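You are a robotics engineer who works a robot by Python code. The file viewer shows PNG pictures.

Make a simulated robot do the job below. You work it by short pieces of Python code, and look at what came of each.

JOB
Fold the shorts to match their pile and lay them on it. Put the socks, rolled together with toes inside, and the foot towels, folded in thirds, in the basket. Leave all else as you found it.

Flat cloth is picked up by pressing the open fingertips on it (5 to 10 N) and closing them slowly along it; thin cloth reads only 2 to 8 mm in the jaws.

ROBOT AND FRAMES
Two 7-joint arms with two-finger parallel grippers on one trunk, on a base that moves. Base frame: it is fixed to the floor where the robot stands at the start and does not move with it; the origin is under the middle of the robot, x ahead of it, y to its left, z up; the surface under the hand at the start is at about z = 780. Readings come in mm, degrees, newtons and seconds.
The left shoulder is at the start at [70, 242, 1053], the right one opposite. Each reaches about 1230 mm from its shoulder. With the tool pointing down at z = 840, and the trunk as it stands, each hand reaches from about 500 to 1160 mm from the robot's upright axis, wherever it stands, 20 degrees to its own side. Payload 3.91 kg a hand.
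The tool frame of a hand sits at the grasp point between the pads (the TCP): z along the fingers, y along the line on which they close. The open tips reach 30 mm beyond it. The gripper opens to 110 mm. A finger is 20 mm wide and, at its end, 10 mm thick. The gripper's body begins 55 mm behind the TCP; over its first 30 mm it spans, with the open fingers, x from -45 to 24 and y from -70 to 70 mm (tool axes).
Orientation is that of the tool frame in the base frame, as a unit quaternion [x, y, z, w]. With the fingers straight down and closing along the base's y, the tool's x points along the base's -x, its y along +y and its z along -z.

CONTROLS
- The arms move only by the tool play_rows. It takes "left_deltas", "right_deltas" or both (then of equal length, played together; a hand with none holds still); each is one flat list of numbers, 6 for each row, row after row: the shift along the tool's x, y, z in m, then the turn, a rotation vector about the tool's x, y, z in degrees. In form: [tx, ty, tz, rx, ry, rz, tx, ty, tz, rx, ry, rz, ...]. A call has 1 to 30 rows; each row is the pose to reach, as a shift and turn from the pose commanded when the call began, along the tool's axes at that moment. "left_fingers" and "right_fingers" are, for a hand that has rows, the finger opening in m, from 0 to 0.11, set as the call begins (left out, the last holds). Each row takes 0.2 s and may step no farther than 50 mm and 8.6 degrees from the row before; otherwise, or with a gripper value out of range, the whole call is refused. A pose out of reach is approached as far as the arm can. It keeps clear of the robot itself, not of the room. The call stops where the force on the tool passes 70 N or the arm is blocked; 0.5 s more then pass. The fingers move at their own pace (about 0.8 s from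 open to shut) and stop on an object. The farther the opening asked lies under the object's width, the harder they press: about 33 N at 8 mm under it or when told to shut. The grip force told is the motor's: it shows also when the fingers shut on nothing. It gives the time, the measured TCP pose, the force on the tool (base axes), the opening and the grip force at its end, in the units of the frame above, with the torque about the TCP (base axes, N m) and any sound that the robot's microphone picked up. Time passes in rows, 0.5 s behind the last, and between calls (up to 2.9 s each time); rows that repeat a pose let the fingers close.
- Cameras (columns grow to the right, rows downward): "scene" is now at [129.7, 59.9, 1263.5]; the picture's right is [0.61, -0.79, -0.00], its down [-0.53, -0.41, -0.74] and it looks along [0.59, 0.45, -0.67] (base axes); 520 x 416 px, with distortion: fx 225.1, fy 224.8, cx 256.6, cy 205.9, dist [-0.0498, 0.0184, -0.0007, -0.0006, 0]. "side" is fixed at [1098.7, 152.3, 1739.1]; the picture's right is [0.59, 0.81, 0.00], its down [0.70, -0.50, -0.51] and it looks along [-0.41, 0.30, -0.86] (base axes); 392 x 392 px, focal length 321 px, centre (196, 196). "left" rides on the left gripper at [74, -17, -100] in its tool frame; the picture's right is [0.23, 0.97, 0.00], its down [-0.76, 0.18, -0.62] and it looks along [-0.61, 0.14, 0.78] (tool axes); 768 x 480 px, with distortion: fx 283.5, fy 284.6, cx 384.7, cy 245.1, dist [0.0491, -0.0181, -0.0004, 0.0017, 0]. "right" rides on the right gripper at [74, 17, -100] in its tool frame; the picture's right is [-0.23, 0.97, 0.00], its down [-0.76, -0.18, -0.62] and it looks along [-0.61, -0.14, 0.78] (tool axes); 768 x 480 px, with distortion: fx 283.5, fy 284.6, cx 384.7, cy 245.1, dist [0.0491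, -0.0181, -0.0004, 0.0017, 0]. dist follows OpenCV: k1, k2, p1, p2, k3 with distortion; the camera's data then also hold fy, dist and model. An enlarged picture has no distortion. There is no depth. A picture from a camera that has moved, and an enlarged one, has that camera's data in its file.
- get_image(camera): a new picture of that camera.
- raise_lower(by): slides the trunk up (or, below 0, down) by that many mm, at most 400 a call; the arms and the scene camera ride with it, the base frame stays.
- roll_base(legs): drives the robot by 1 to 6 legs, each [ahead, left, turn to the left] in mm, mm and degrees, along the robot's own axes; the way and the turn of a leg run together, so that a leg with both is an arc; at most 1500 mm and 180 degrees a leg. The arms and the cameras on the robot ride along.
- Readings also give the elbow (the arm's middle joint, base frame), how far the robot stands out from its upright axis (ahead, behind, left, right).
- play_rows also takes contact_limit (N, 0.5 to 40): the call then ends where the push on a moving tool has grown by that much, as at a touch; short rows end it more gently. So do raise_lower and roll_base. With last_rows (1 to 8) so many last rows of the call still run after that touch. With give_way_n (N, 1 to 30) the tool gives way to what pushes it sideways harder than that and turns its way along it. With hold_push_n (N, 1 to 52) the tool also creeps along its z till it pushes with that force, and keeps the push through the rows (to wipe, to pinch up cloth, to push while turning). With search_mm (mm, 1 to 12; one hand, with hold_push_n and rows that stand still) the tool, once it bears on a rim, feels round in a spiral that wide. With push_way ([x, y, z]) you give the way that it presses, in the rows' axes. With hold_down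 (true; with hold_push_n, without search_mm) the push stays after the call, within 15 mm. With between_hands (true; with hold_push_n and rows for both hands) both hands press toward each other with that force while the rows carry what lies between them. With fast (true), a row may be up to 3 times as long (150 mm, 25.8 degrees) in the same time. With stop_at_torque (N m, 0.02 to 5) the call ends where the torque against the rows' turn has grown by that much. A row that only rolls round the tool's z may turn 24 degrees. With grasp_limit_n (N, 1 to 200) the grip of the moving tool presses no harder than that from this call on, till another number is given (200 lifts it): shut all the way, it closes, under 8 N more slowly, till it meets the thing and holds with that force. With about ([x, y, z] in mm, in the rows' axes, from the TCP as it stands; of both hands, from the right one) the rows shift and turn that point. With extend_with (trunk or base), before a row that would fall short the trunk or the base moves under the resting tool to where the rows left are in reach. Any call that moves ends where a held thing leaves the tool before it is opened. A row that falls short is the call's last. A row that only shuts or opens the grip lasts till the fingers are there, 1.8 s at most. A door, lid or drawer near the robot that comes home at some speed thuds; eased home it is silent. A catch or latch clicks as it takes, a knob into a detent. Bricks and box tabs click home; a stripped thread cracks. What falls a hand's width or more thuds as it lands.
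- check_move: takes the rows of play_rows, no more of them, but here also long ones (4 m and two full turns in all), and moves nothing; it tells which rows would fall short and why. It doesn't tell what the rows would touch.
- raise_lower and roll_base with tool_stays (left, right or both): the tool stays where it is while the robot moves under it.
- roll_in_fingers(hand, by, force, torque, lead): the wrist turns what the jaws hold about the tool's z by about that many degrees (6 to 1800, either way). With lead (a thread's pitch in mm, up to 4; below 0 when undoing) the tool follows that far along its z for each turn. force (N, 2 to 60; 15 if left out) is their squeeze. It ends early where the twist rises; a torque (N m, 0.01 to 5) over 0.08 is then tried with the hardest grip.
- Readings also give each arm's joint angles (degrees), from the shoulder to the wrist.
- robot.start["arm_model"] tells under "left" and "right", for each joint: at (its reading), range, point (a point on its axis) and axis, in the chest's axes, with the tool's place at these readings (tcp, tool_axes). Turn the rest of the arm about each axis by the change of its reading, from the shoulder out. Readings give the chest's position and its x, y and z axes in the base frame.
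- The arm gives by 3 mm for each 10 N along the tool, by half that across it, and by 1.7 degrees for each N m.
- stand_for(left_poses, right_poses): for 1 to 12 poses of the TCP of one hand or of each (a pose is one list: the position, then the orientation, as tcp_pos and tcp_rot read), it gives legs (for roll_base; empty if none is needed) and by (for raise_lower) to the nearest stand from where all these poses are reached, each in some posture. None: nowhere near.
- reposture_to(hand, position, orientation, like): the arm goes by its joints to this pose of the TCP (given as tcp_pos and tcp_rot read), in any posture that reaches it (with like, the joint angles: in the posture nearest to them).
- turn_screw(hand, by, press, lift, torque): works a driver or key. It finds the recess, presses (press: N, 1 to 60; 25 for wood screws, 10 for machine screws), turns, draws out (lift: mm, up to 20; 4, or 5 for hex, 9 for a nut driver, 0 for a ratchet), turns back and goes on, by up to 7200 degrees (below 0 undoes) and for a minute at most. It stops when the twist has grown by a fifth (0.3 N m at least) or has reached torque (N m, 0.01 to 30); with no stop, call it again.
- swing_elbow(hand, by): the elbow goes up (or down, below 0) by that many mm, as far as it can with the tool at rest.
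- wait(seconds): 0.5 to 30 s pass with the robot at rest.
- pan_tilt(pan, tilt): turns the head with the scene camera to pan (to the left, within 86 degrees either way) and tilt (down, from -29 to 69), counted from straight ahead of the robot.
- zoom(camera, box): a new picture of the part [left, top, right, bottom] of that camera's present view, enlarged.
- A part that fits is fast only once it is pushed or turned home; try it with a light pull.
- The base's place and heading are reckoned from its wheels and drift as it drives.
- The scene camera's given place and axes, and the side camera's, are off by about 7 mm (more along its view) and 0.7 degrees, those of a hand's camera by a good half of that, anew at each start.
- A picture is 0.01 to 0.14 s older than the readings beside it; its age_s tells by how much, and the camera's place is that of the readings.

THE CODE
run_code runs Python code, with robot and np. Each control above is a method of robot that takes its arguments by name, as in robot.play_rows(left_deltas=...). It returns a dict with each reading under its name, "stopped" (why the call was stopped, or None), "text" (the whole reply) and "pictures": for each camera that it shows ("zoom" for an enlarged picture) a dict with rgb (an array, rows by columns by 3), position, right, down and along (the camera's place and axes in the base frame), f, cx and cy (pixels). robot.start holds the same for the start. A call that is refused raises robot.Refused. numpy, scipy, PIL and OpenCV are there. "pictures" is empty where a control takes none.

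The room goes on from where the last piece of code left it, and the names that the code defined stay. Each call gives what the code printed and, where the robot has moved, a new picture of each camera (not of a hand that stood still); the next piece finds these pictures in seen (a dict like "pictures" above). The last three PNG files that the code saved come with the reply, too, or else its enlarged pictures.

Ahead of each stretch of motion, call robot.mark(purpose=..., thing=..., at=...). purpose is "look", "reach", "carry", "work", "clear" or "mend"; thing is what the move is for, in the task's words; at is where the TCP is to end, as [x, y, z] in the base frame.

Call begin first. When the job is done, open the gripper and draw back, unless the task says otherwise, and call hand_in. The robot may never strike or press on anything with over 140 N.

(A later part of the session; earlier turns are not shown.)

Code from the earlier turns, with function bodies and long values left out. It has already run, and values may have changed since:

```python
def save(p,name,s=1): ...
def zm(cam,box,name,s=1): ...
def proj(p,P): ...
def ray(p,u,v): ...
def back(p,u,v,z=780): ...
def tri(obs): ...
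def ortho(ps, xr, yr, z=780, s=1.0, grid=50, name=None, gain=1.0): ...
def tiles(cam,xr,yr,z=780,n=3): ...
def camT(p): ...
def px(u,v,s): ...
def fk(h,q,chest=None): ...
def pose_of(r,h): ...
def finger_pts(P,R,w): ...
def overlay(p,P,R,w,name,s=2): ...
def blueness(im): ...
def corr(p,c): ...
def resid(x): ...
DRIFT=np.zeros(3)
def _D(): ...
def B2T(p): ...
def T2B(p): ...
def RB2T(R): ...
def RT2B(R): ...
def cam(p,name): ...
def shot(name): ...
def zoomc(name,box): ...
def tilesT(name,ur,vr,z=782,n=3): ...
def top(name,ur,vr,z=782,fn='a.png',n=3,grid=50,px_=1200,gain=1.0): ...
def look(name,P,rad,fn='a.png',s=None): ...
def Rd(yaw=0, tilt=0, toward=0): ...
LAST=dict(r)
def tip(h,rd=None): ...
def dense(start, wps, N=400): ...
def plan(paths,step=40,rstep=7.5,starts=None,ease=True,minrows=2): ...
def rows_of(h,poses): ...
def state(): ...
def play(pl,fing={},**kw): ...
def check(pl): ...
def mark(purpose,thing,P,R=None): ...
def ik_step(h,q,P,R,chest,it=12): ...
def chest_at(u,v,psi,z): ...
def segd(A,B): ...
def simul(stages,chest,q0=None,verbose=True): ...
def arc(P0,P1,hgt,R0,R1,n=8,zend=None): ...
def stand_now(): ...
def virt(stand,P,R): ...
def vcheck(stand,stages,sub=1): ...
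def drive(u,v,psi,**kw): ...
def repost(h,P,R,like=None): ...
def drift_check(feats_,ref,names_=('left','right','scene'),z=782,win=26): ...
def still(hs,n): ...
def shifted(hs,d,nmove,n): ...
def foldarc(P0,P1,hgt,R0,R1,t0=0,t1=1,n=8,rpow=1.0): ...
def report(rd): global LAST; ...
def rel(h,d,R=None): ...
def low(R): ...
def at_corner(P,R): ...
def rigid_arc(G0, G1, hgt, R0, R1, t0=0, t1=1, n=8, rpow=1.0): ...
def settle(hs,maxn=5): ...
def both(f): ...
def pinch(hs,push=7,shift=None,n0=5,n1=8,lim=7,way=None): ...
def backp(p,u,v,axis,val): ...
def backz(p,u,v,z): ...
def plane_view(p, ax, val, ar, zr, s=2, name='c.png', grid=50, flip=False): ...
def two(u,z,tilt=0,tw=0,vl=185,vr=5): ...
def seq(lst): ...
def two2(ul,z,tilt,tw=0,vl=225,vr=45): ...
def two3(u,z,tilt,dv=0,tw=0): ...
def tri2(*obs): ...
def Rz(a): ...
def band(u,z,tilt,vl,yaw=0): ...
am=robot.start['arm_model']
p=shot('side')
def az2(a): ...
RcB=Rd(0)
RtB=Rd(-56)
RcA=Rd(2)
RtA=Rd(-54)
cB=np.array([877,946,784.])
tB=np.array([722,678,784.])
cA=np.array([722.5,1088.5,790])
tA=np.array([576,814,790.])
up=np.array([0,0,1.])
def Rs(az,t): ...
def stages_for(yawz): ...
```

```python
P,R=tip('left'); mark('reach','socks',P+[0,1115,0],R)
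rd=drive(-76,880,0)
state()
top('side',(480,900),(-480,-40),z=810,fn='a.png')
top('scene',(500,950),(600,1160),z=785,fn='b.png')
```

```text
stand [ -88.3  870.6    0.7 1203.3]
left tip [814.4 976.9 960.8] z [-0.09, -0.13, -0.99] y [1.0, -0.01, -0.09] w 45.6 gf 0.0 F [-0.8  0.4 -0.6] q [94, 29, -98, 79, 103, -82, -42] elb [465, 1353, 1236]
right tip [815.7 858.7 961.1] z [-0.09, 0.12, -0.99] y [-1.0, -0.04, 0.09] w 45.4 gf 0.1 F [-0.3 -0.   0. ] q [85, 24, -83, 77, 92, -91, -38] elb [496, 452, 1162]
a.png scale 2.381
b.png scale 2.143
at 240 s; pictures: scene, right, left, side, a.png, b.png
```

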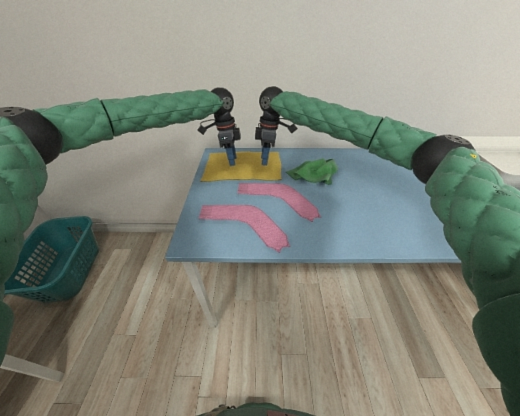

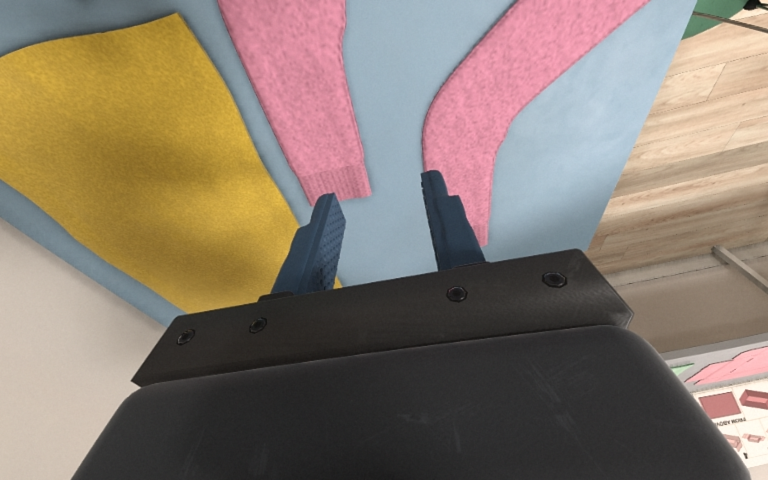

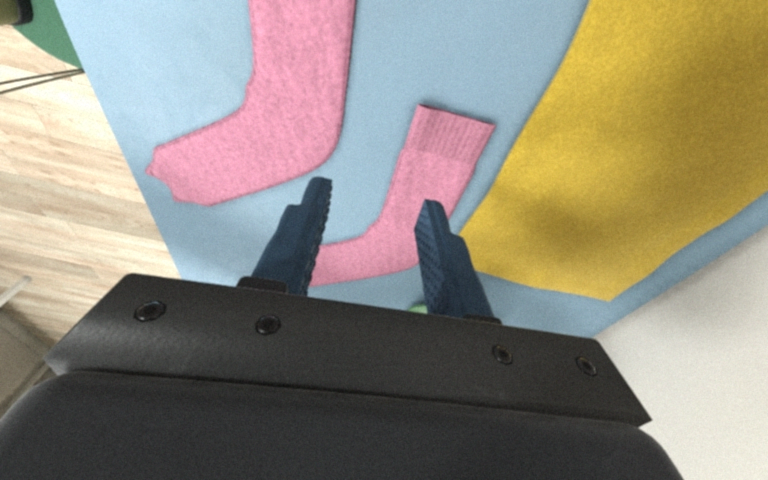

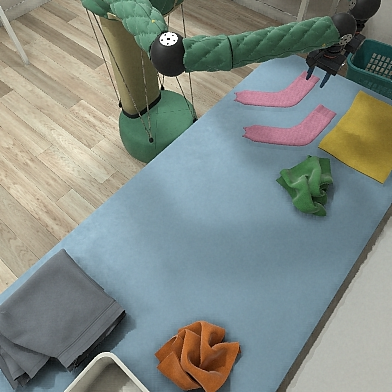

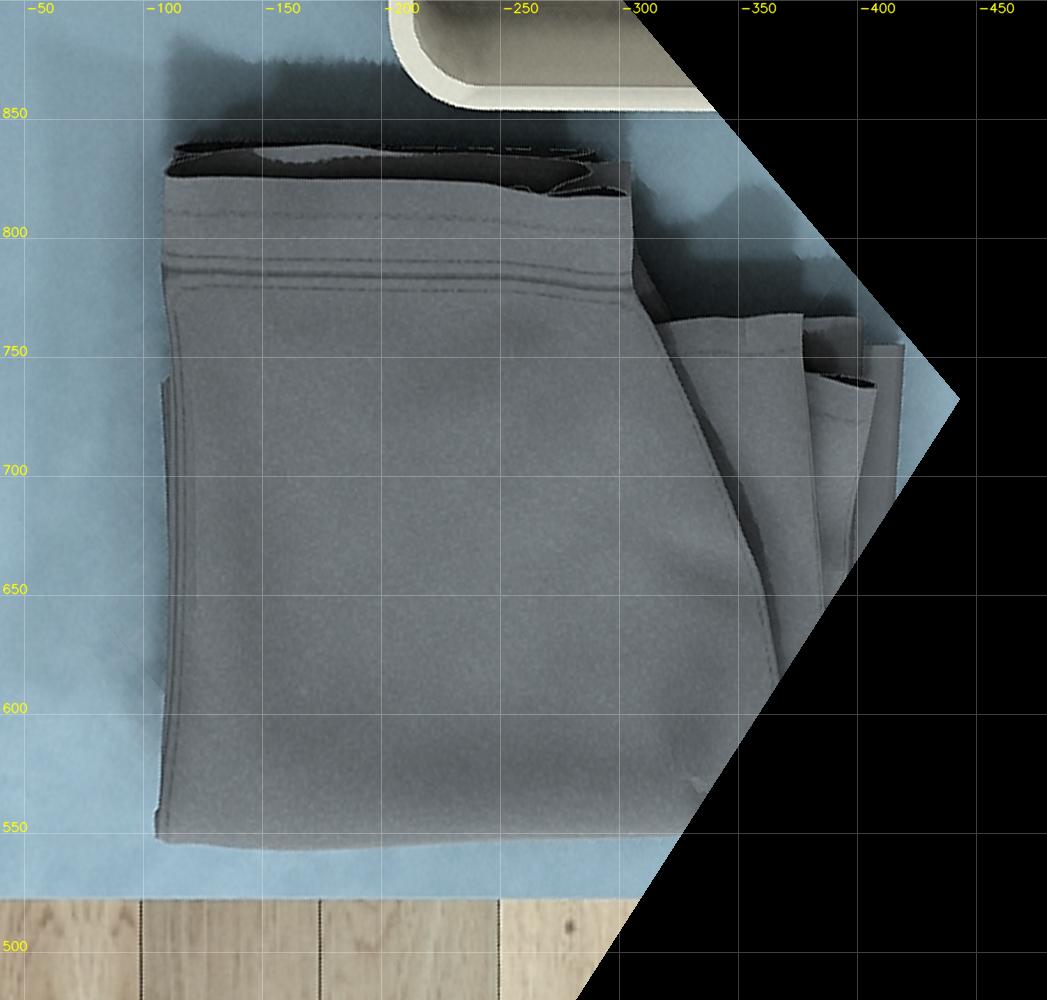

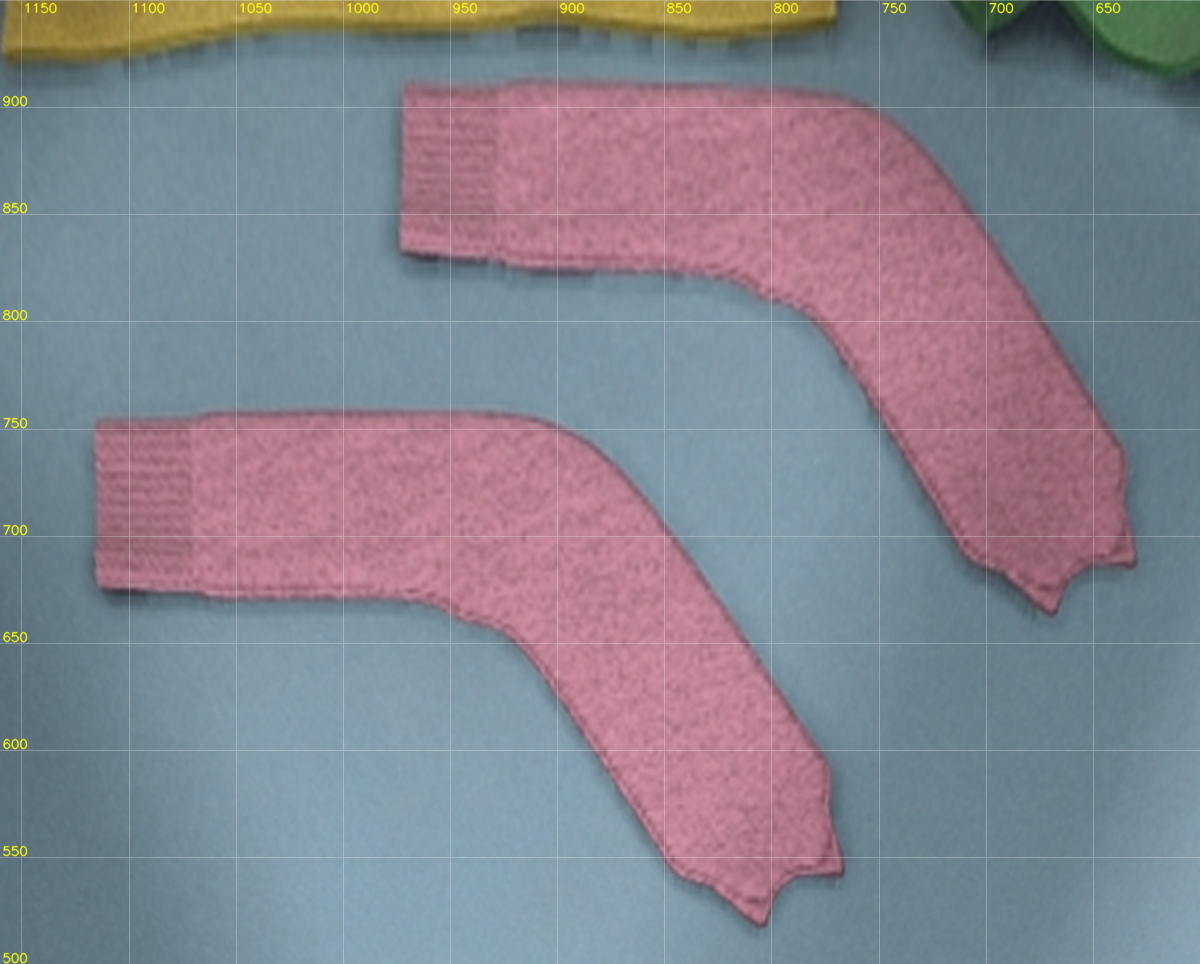

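```python
print(DRIFT)
top('left',(500,950),(600,1160),z=785,fn='a.png')
top('right',(500,950),(600,1160),z=785,fn='b.png')
```

```text
[0. 0. 0.]
a.png scale 2.143
b.png scale 2.143
at 240 s; pictures: a.png, b.png
```

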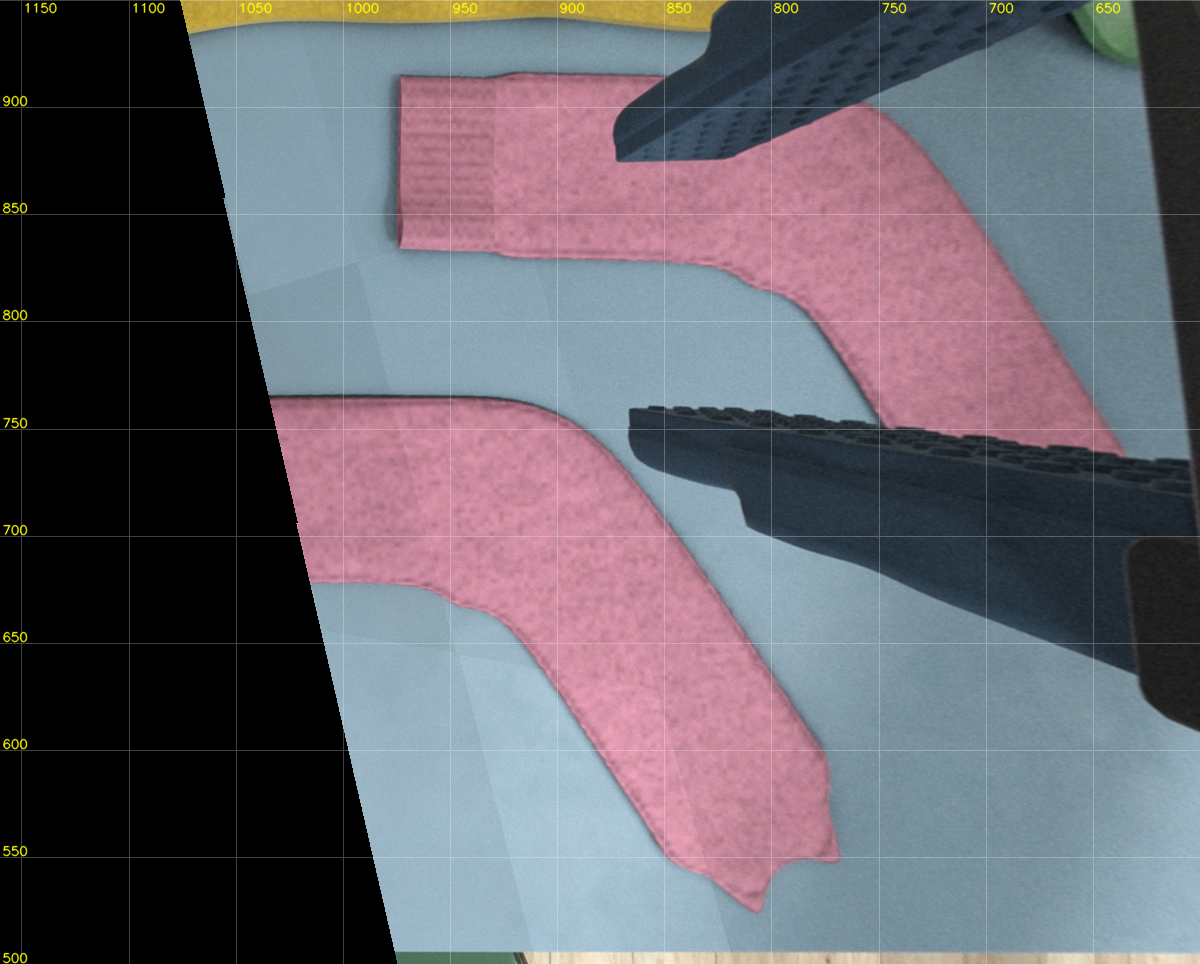

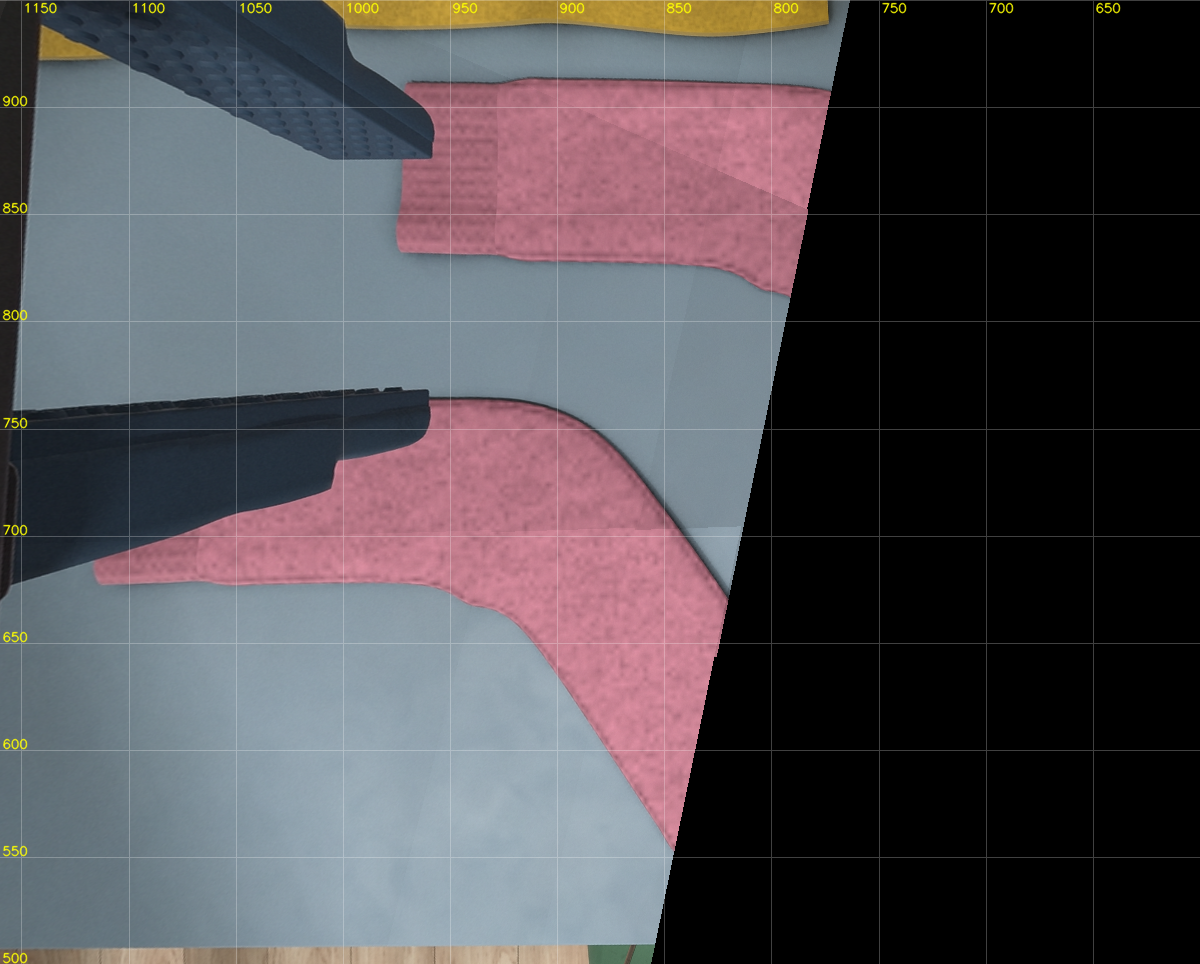

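```python
p0=shot('side')['position'].copy()
DRIFT[:]=[3.5,2,0]
print(p0-shot('side')['position'])
cB=np.array([877,942,784.]); tB=np.array([720,677,784.])
PL,RL=tip('left'); PR,RR=tip('right')
paths={'left':[(np.array([835,985,935.]),Rd(-75)),(cB+[0,5,70],Rd(-8)),(cB+[0,0,13],RcB)],
       'right':[(np.array([790,770,935.]),Rd(60)),(tB+[3,3,70],Rd(-48)),(tB+[0,0,13],RtB)]}
pl=plan(paths,step=40,rstep=8); check(pl)
mark('reach','socks',cB,RcB)
rd=play(pl,{'left':44,'right':44})
state()
if not rd['stopped']:
    pinch(['left','right'],push=7,shift={'left':[0,-13,0],'right':13*az2(34)},n0=6,n1=8)
    rd=play(still(['left','right'],2),{'left':0,'right':0},grasp_limit_n=200); state()
look('scene',(800,830,790),250,'a.png')
```

```text
[0. 0. 0.]
check: every row is in reach
left tip [878.1 942.8 796.1] z [0.0, 0.0, -1.0] y [-0.0, 1.0, 0.0] w 45.6 gf 0.0 F [ 0.1 -0.1 -0.1] q [88, 18, -107, 65, 95, -72, 46] elb [505, 1259, 1172]
right tip [720.9 677.4 794.9] z [-0.0, 0.0, -1.0] y [0.83, 0.56, -0.0] w 45.4 gf 0.1 F [-0.4 -0.2  0. ] q [73, 43, -86, 97, 76, -84, 111] elb [395, 293, 1084]
left tip [878.4 928.8 782.9] z [0.0, 0.0, -1.0] y [-0.0, 1.0, 0.0] w 4.6 gf 8.4 F [0.9 0.1 4.9] q [86, 17, -106, 63, 94, -72, 46] elb [507, 1245, 1159]
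right tip [732.3 685.1 781.7] z [0.0, 0.01, -1.0] y [0.83, 0.56, 0.01] w 3.8 gf 12.1 F [-2.1  0.7  8.6] q [72, 42, -85, 95, 75, -83, 110] elb [401, 304, 1074]
left tip [878.5 928.9 782.8] z [0.0, 0.01, -1.0] y [0.0, 1.0, 0.01] w 3.9 gf 32.9 F [-1.2  0.2  7. ] q [86, 17, -106, 63, 94, -72, 46] elb [507, 1244, 1159]
right tip [732.3 685.1 781.7] z [0.0, 0.01, -1.0] y [0.83, 0.56, 0.01] w 3.8 gf 12.4 F [-1.   0.8  7.6] q [72, 42, -85, 95, 75, -83, 110] elb [401, 304, 1074]
at 252 s; pictures: scene, right, left, side, a.png
```

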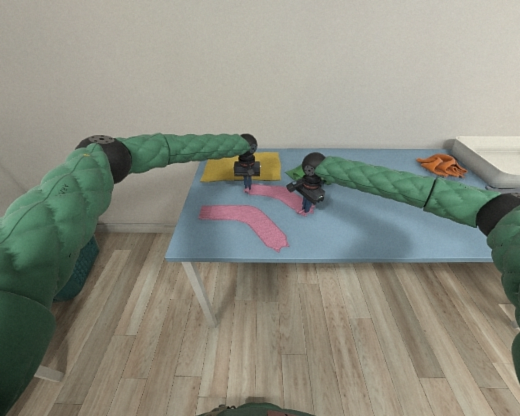

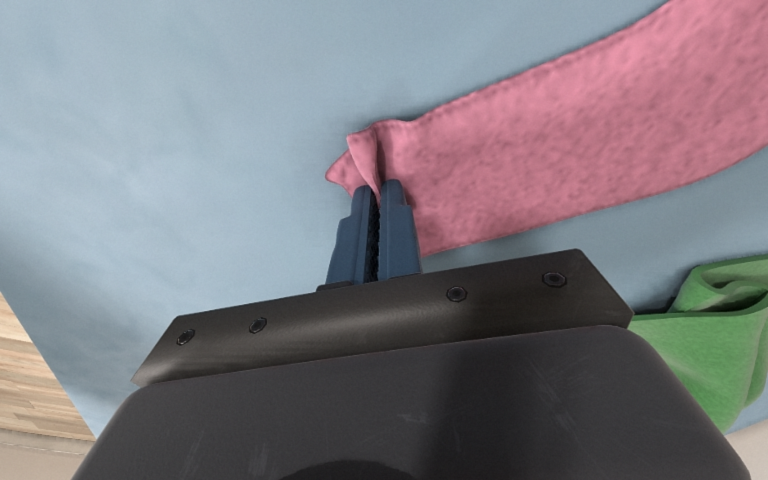

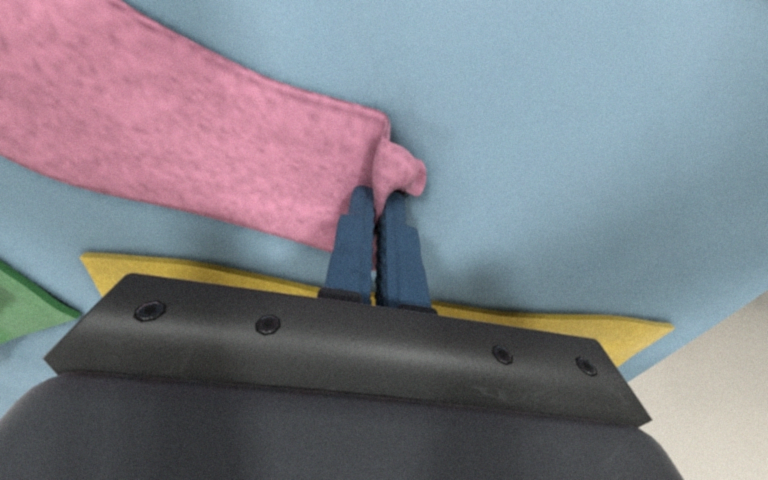

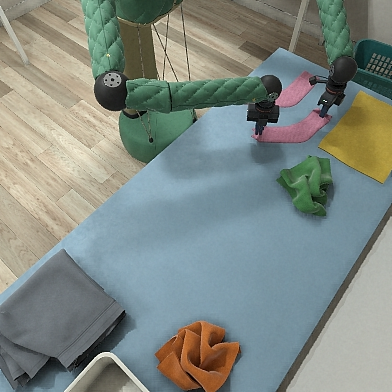

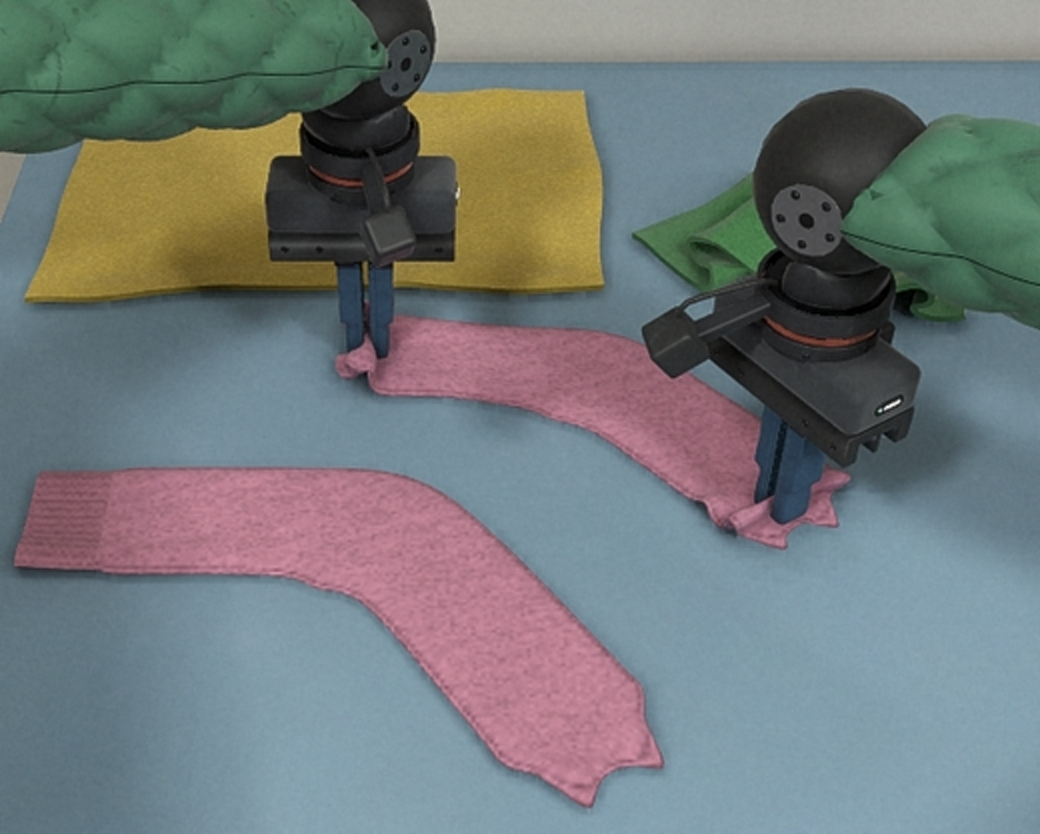

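```python
top('scene',(500,950),(600,1160),z=785,fn='a.png')
top('side',(500,950),(600,1160),z=785,fn='b.png')
```

```text
a.png scale 2.143
b.png scale 2.143
at 252 s; pictures: a.png, b.png
```

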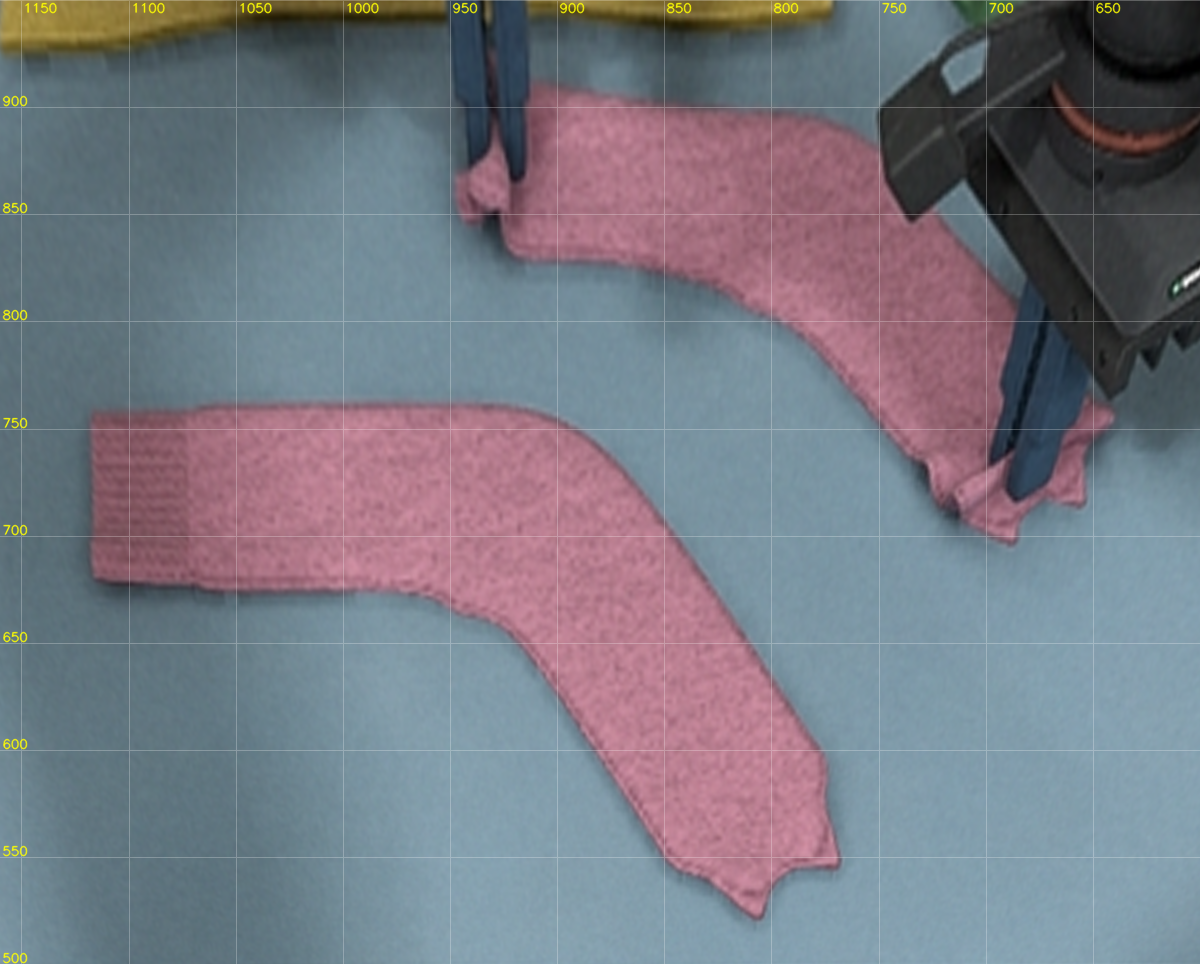

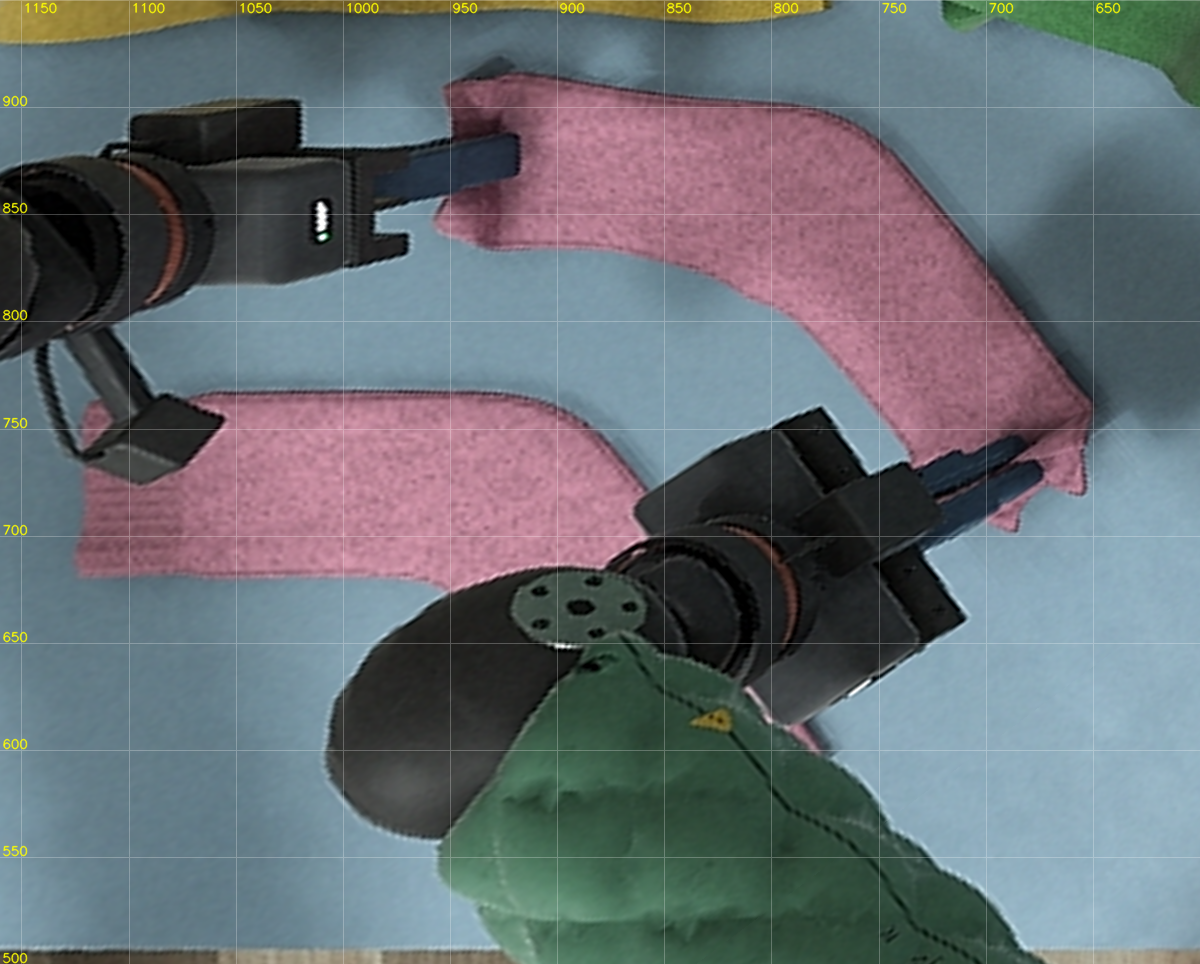

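```python
hd=np.array([0.86,-0.51,0]); tg={'left':np.array([724.5,1068,790.]),'right':np.array([590.5,822.5,790.])}; RA={'left':RcA,'right':RtA}
paths={}
for h in tg:
    P,R=tip(h); sh=np.array([0,-3,0]) if h=='left' else 3*az2(34)
    paths[h]=[(P+sh-hd*4+40*up,R),(P+sh-hd*40+92*up,R),(tg[h]+hd*75+82*up,RA[h]),(tg[h]+hd*34+56*up,RA[h]),(tg[h]+hd*11+27*up,RA[h]),(tg[h],RA[h])]
pl=plan(paths,step=20); print(len(pl['left'])); check(pl)
mark('carry','socks',tg['left'],RcA)
rd=play(pl); state()
top('scene',(500,950),(700,1160),z=788,fn='a.png')
top('side',(500,950),(700,1160),z=788,fn='b.png')
```

```text
18
check: every row is in reach
left tip [ 723.4 1068.1  787. ] z [-0.01, -0.0, -1.0] y [-0.04, 1.0, -0.0] w 3.9 gf 33.2 F [-0.2  0.1  0.1] q [90, 39, -110, 95, 88, -70, 58] elb [421, 1435, 1191]
right tip [589.5 821.5 786.1] z [-0.0, -0.01, -1.0] y [0.81, 0.59, -0.0] w 3.6 gf 12.4 F [-0.   0.4  0.4] q [70, 36, -88, 111, 71, -87, 130] elb [425, 348, 1051]
a.png scale 2.222
b.png scale 2.222
at 256 s; pictures: scene, right, left, side, a.png, b.png
```

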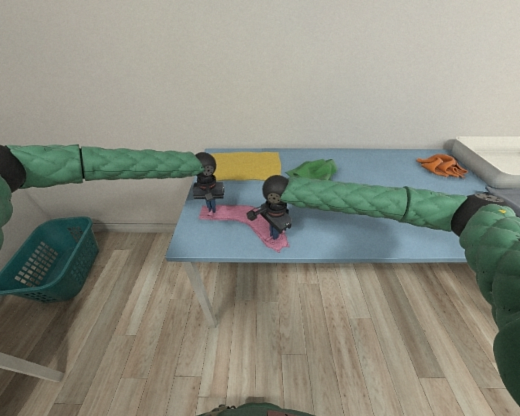

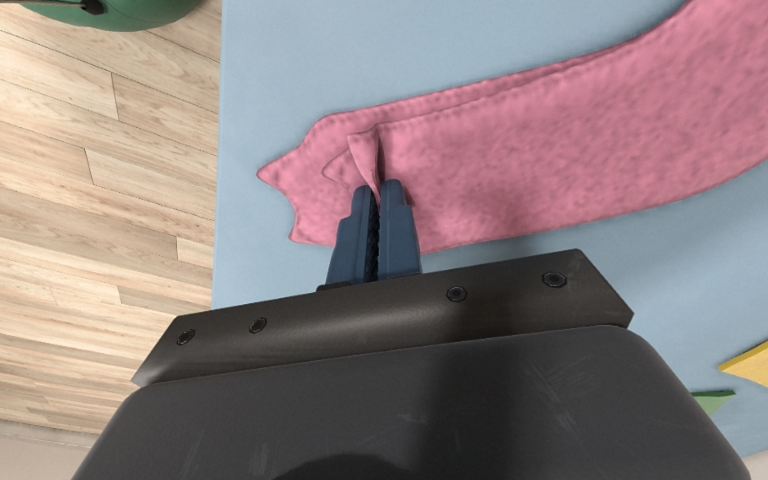

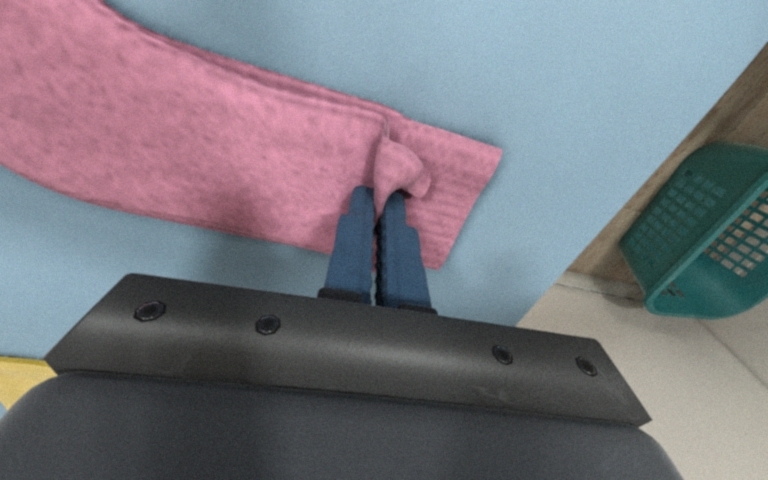

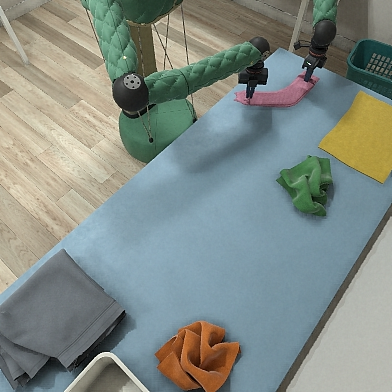

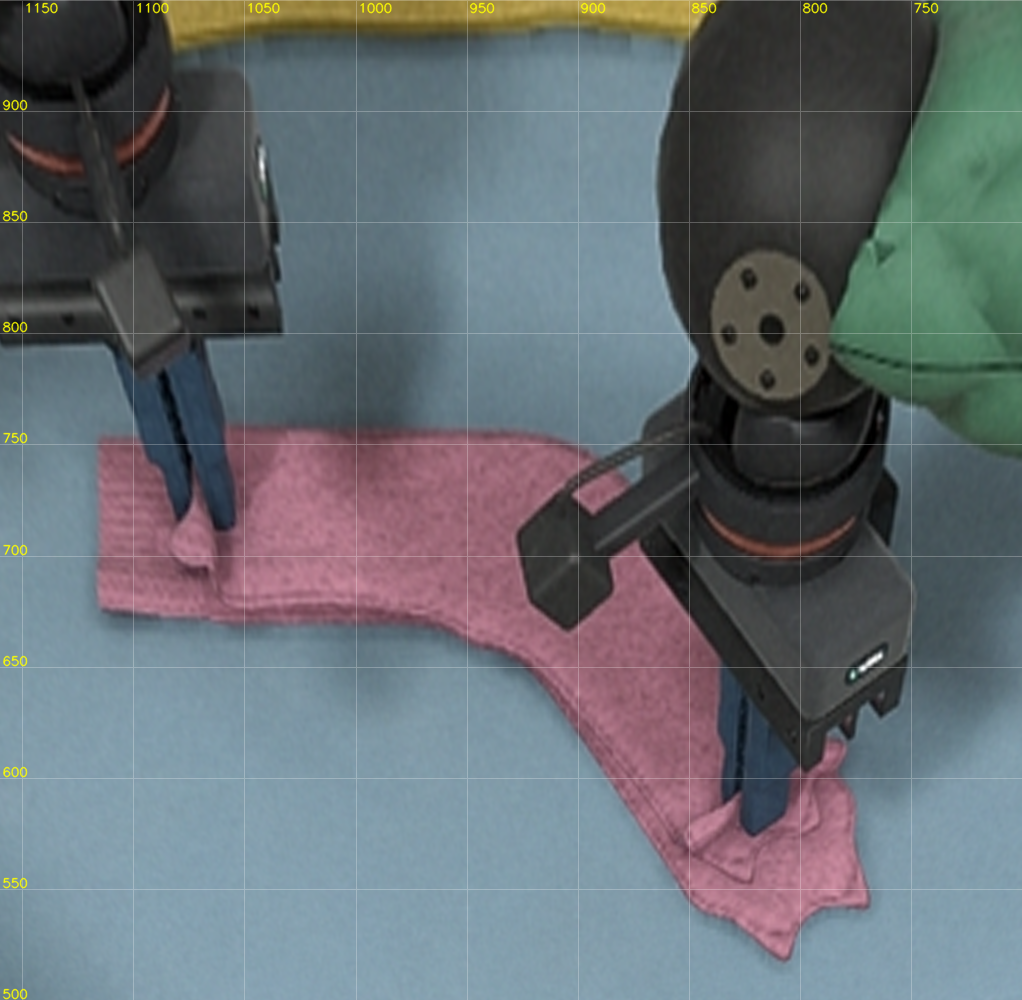

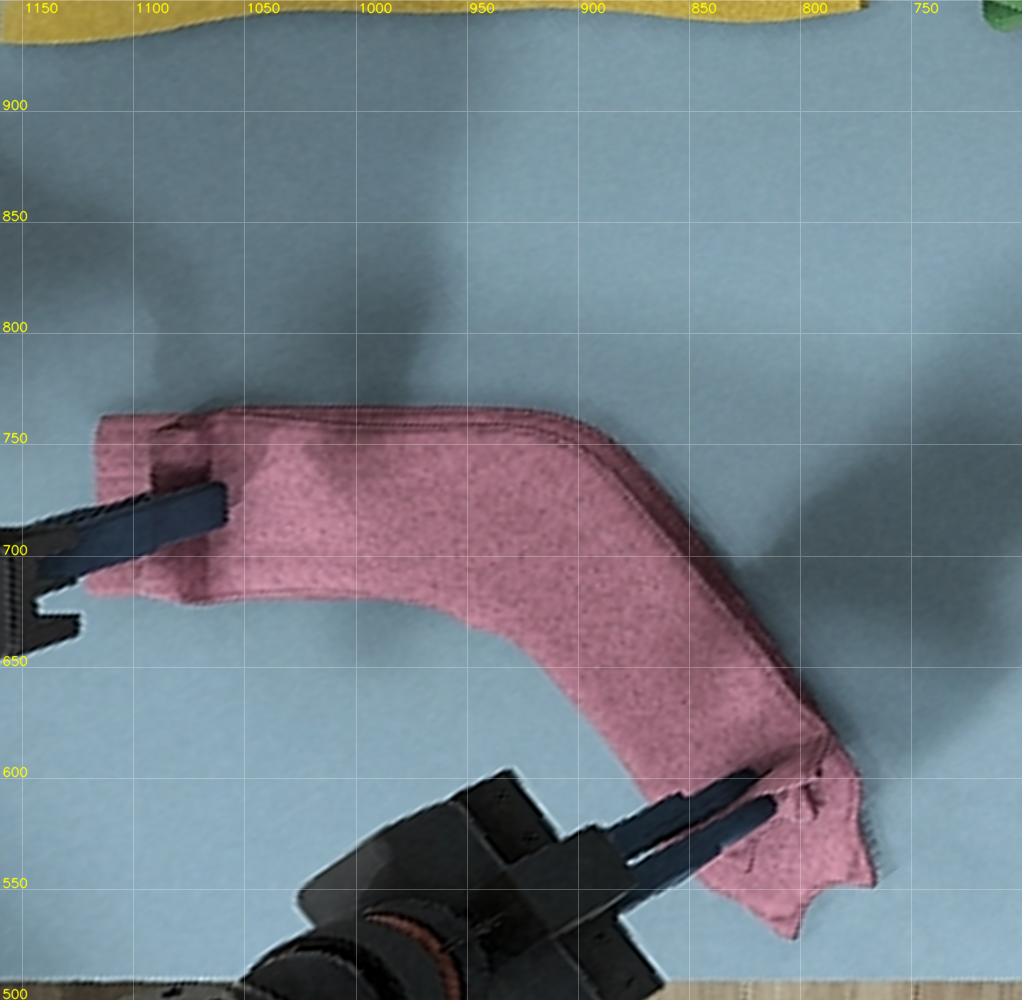

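```python
PL,RL=tip('left'); PR,RR=tip('right')
mark('clear','socks',PL+[0,20,70],RL)
dl=np.array([0,19,0.]); dr=-19*az2(36)
pl={'left':[(PL+dl*f,RL) for f in (0.4,0.85,1,1)],'right':[(PR+dr*f,RR) for f in (0.4,0.85,1,1)]}
p2=plan({'left':[(PL+dl+25*up,RL),(PL+dl+[-25,-20,85],Rd(8))],'right':[(PR+dr+25*up,RR),(PR+dr+[5,-50,90],Rd(-45))]},step=25,starts={h:pl[h][-1] for h in pl})
rd=play({h:pl[h]+p2[h] for h in pl},{'left':48,'right':48},grasp_limit_n=200); state()
top('scene',(500,850),(740,1160),z=788,fn='a.png')
top('side',(500,850),(740,1160),z=788,fn='b.png')
```

```text
left tip [ 697.8 1067.6  871.7] z [0.0, 0.0, -1.0] y [-0.14, 0.99, 0.0] w 48.1 gf 0.0 F [-0.1  0.2 -0.1] q [95, 42, -108, 102, 90, -75, 67] elb [402, 1458, 1230]
right tip [579.3 760.6 876.5] z [-0.0, -0.0, -1.0] y [0.71, 0.71, -0.0] w 48.1 gf 0.1 F [ 0.   0.  -0.5] q [75, 44, -84, 118, 78, -91, 119] elb [397, 291, 1104]
a.png scale 2.857
b.png scale 2.857
at 259 s; pictures: scene, right, left, side, a.png, b.png
```

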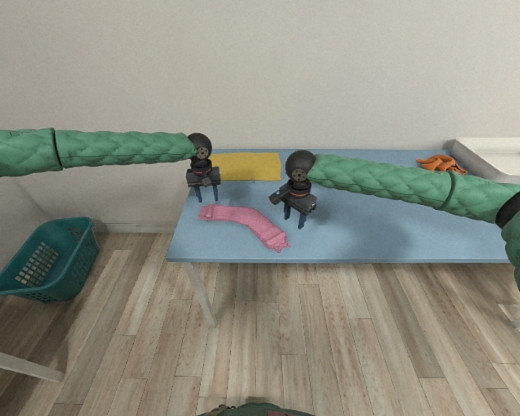

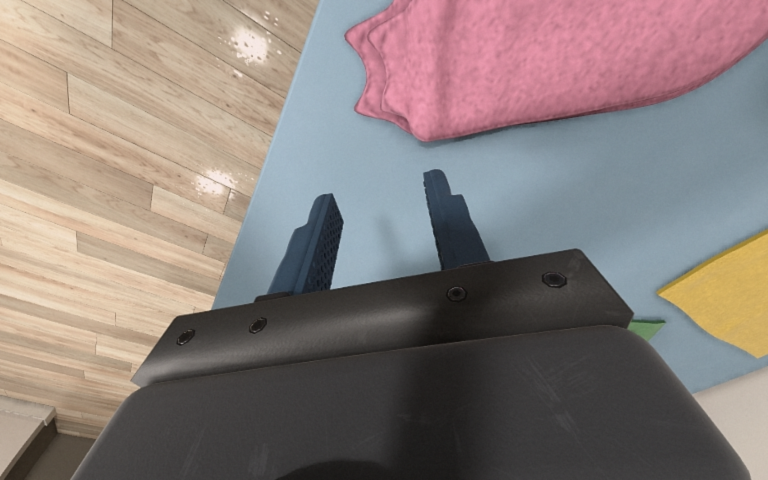

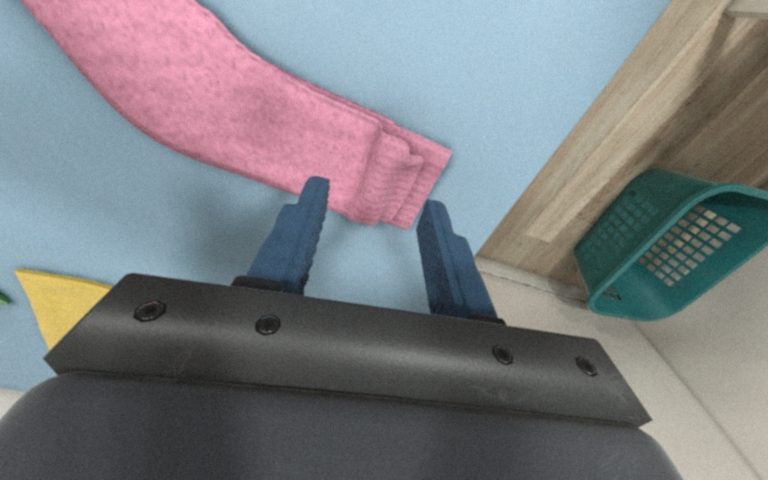

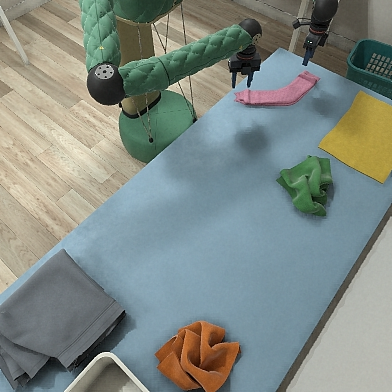

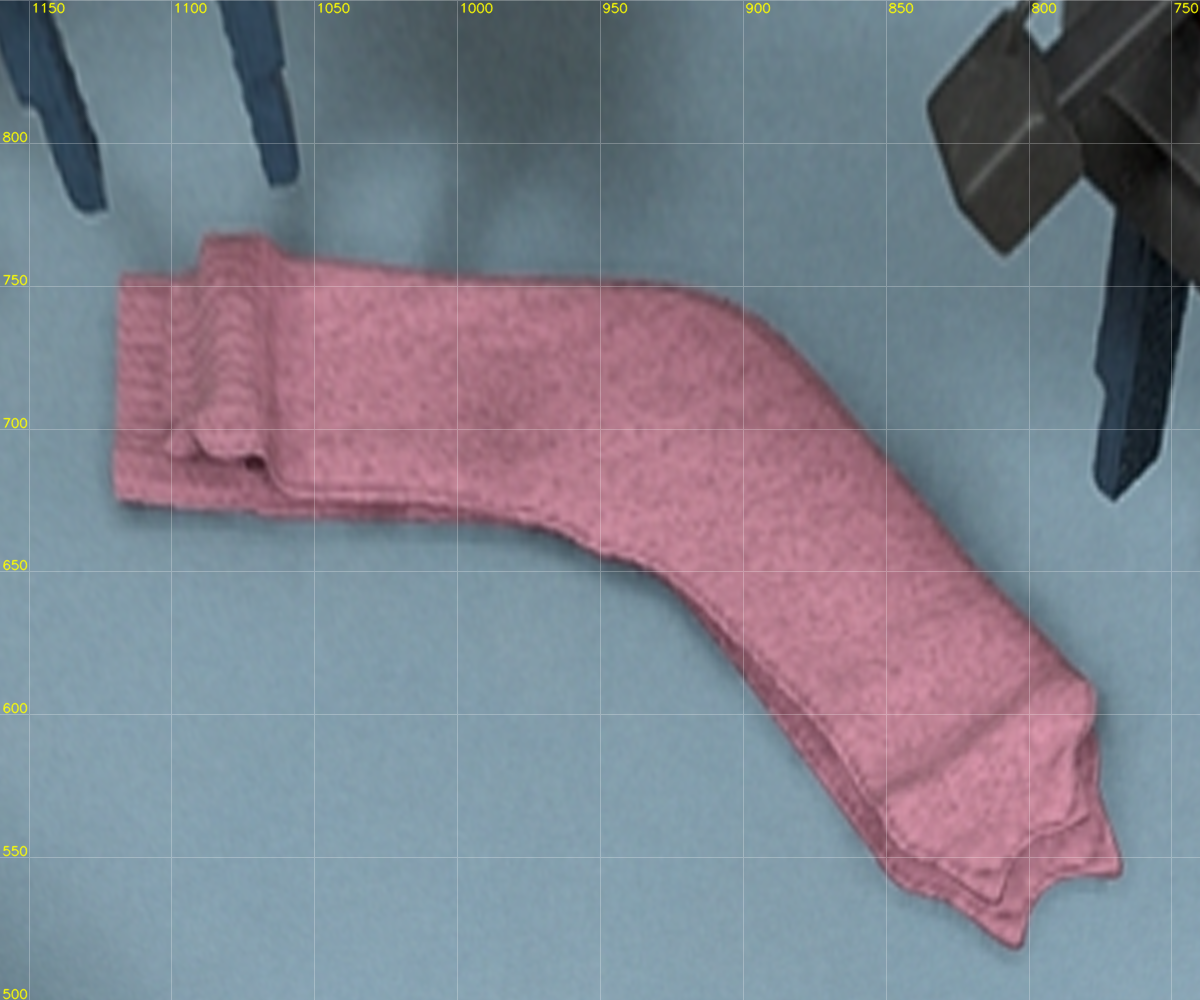

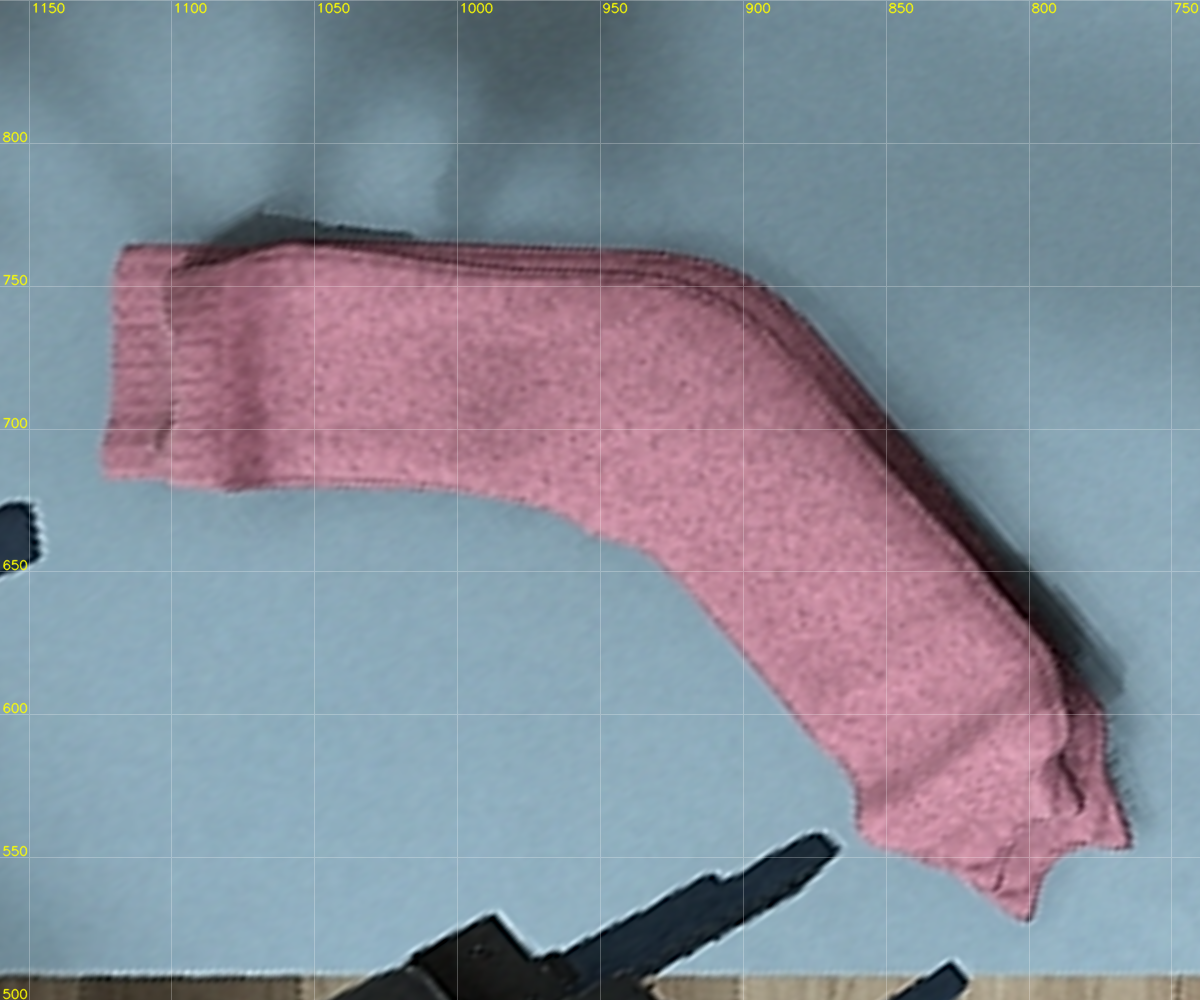

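```python
AZ=36; R0=Rd(36,40,AZ)
G0=np.array([568.5,808.5,783.])
P0=at_corner(G0,R0)
paths={'left':[(np.array([620,930,880.]),Rd(22,18,AZ)),(P0+[-14,-4,50],R0),(P0+[0,0,15],R0)],
       'right':[(np.array([560,600,900.]),Rd(-30)),(np.array([545,490,910.]),Rd(-20)),(np.array([540,470,910.]),Rd(-20))]}
pl=plan(paths,step=35,rstep=7.5); print(len(pl['left'])); check(pl)
mark('reach','socks',P0,R0)
rd=play(pl,{'left':40}); state()
way=R0.T@np.array([0,0,-1.])
if not rd['stopped']:
    pinch(['left'],push=8,n0=7,n1=8,way=way)
    rd=play(still(['left'],2),{'left':0},grasp_limit_n=200); state()
look('side',(590,825,790),110,'a.png')
look('scene',(590,825,790),130,'b.png')
```

```text
12
check: every row is in reach
left tip [575.1 814.1 804.5] z [0.52, 0.38, -0.77] y [-0.58, 0.81, -0.0] w 40.0 gf 0.0 F [1.9 0.5 0.8] q [92, 9, -118, 112, 56, -95, 145] elb [521, 1175, 1208]
right tip [540.3 470.7 908.7] z [-0.0, 0.0, -1.0] y [0.34, 0.94, -0.0] w 48.1 gf 0.1 F [-0.2  0.  -0.1] q [76, 74, -82, 122, 83, -87, 69] elb [175, 124, 1164]
left tip [574.2 813.2 790. ] z [0.52, 0.38, -0.77] y [-0.58, 0.81, -0.0] w 6.1 gf 12.1 F [ 2.  -0.9  7.8] q [91, 9, -119, 111, 55, -95, 145] elb [522, 1172, 1196]
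right tip [540.1 470.6 909.2] z [-0.0, 0.0, -1.0] y [0.34, 0.94, -0.0] w 48.1 gf 0.0 F [-0.2  0.   0. ] q [76, 74, -82, 122, 83, -87, 69] elb [175, 124, 1164]
left tip [574.2 813.2 790. ] z [0.52, 0.38, -0.77] y [-0.58, 0.81, -0.0] w 6.1 gf 12.3 F [ 2.3 -0.8  7.9] q [91, 9, -119, 111, 55, -95, 145] elb [522, 1172, 1196]
right tip [540.1 470.5 909.2] z [-0.0, 0.0, -1.0] y [0.34, 0.94, -0.0] w 48.1 gf 0.1 F [-0.1 -0.1  0. ] q [76, 74, -82, 122, 83, -87, 69] elb [175, 124, 1164]
at 269 s; pictures: scene, right, left, side, a.png, b.png
```

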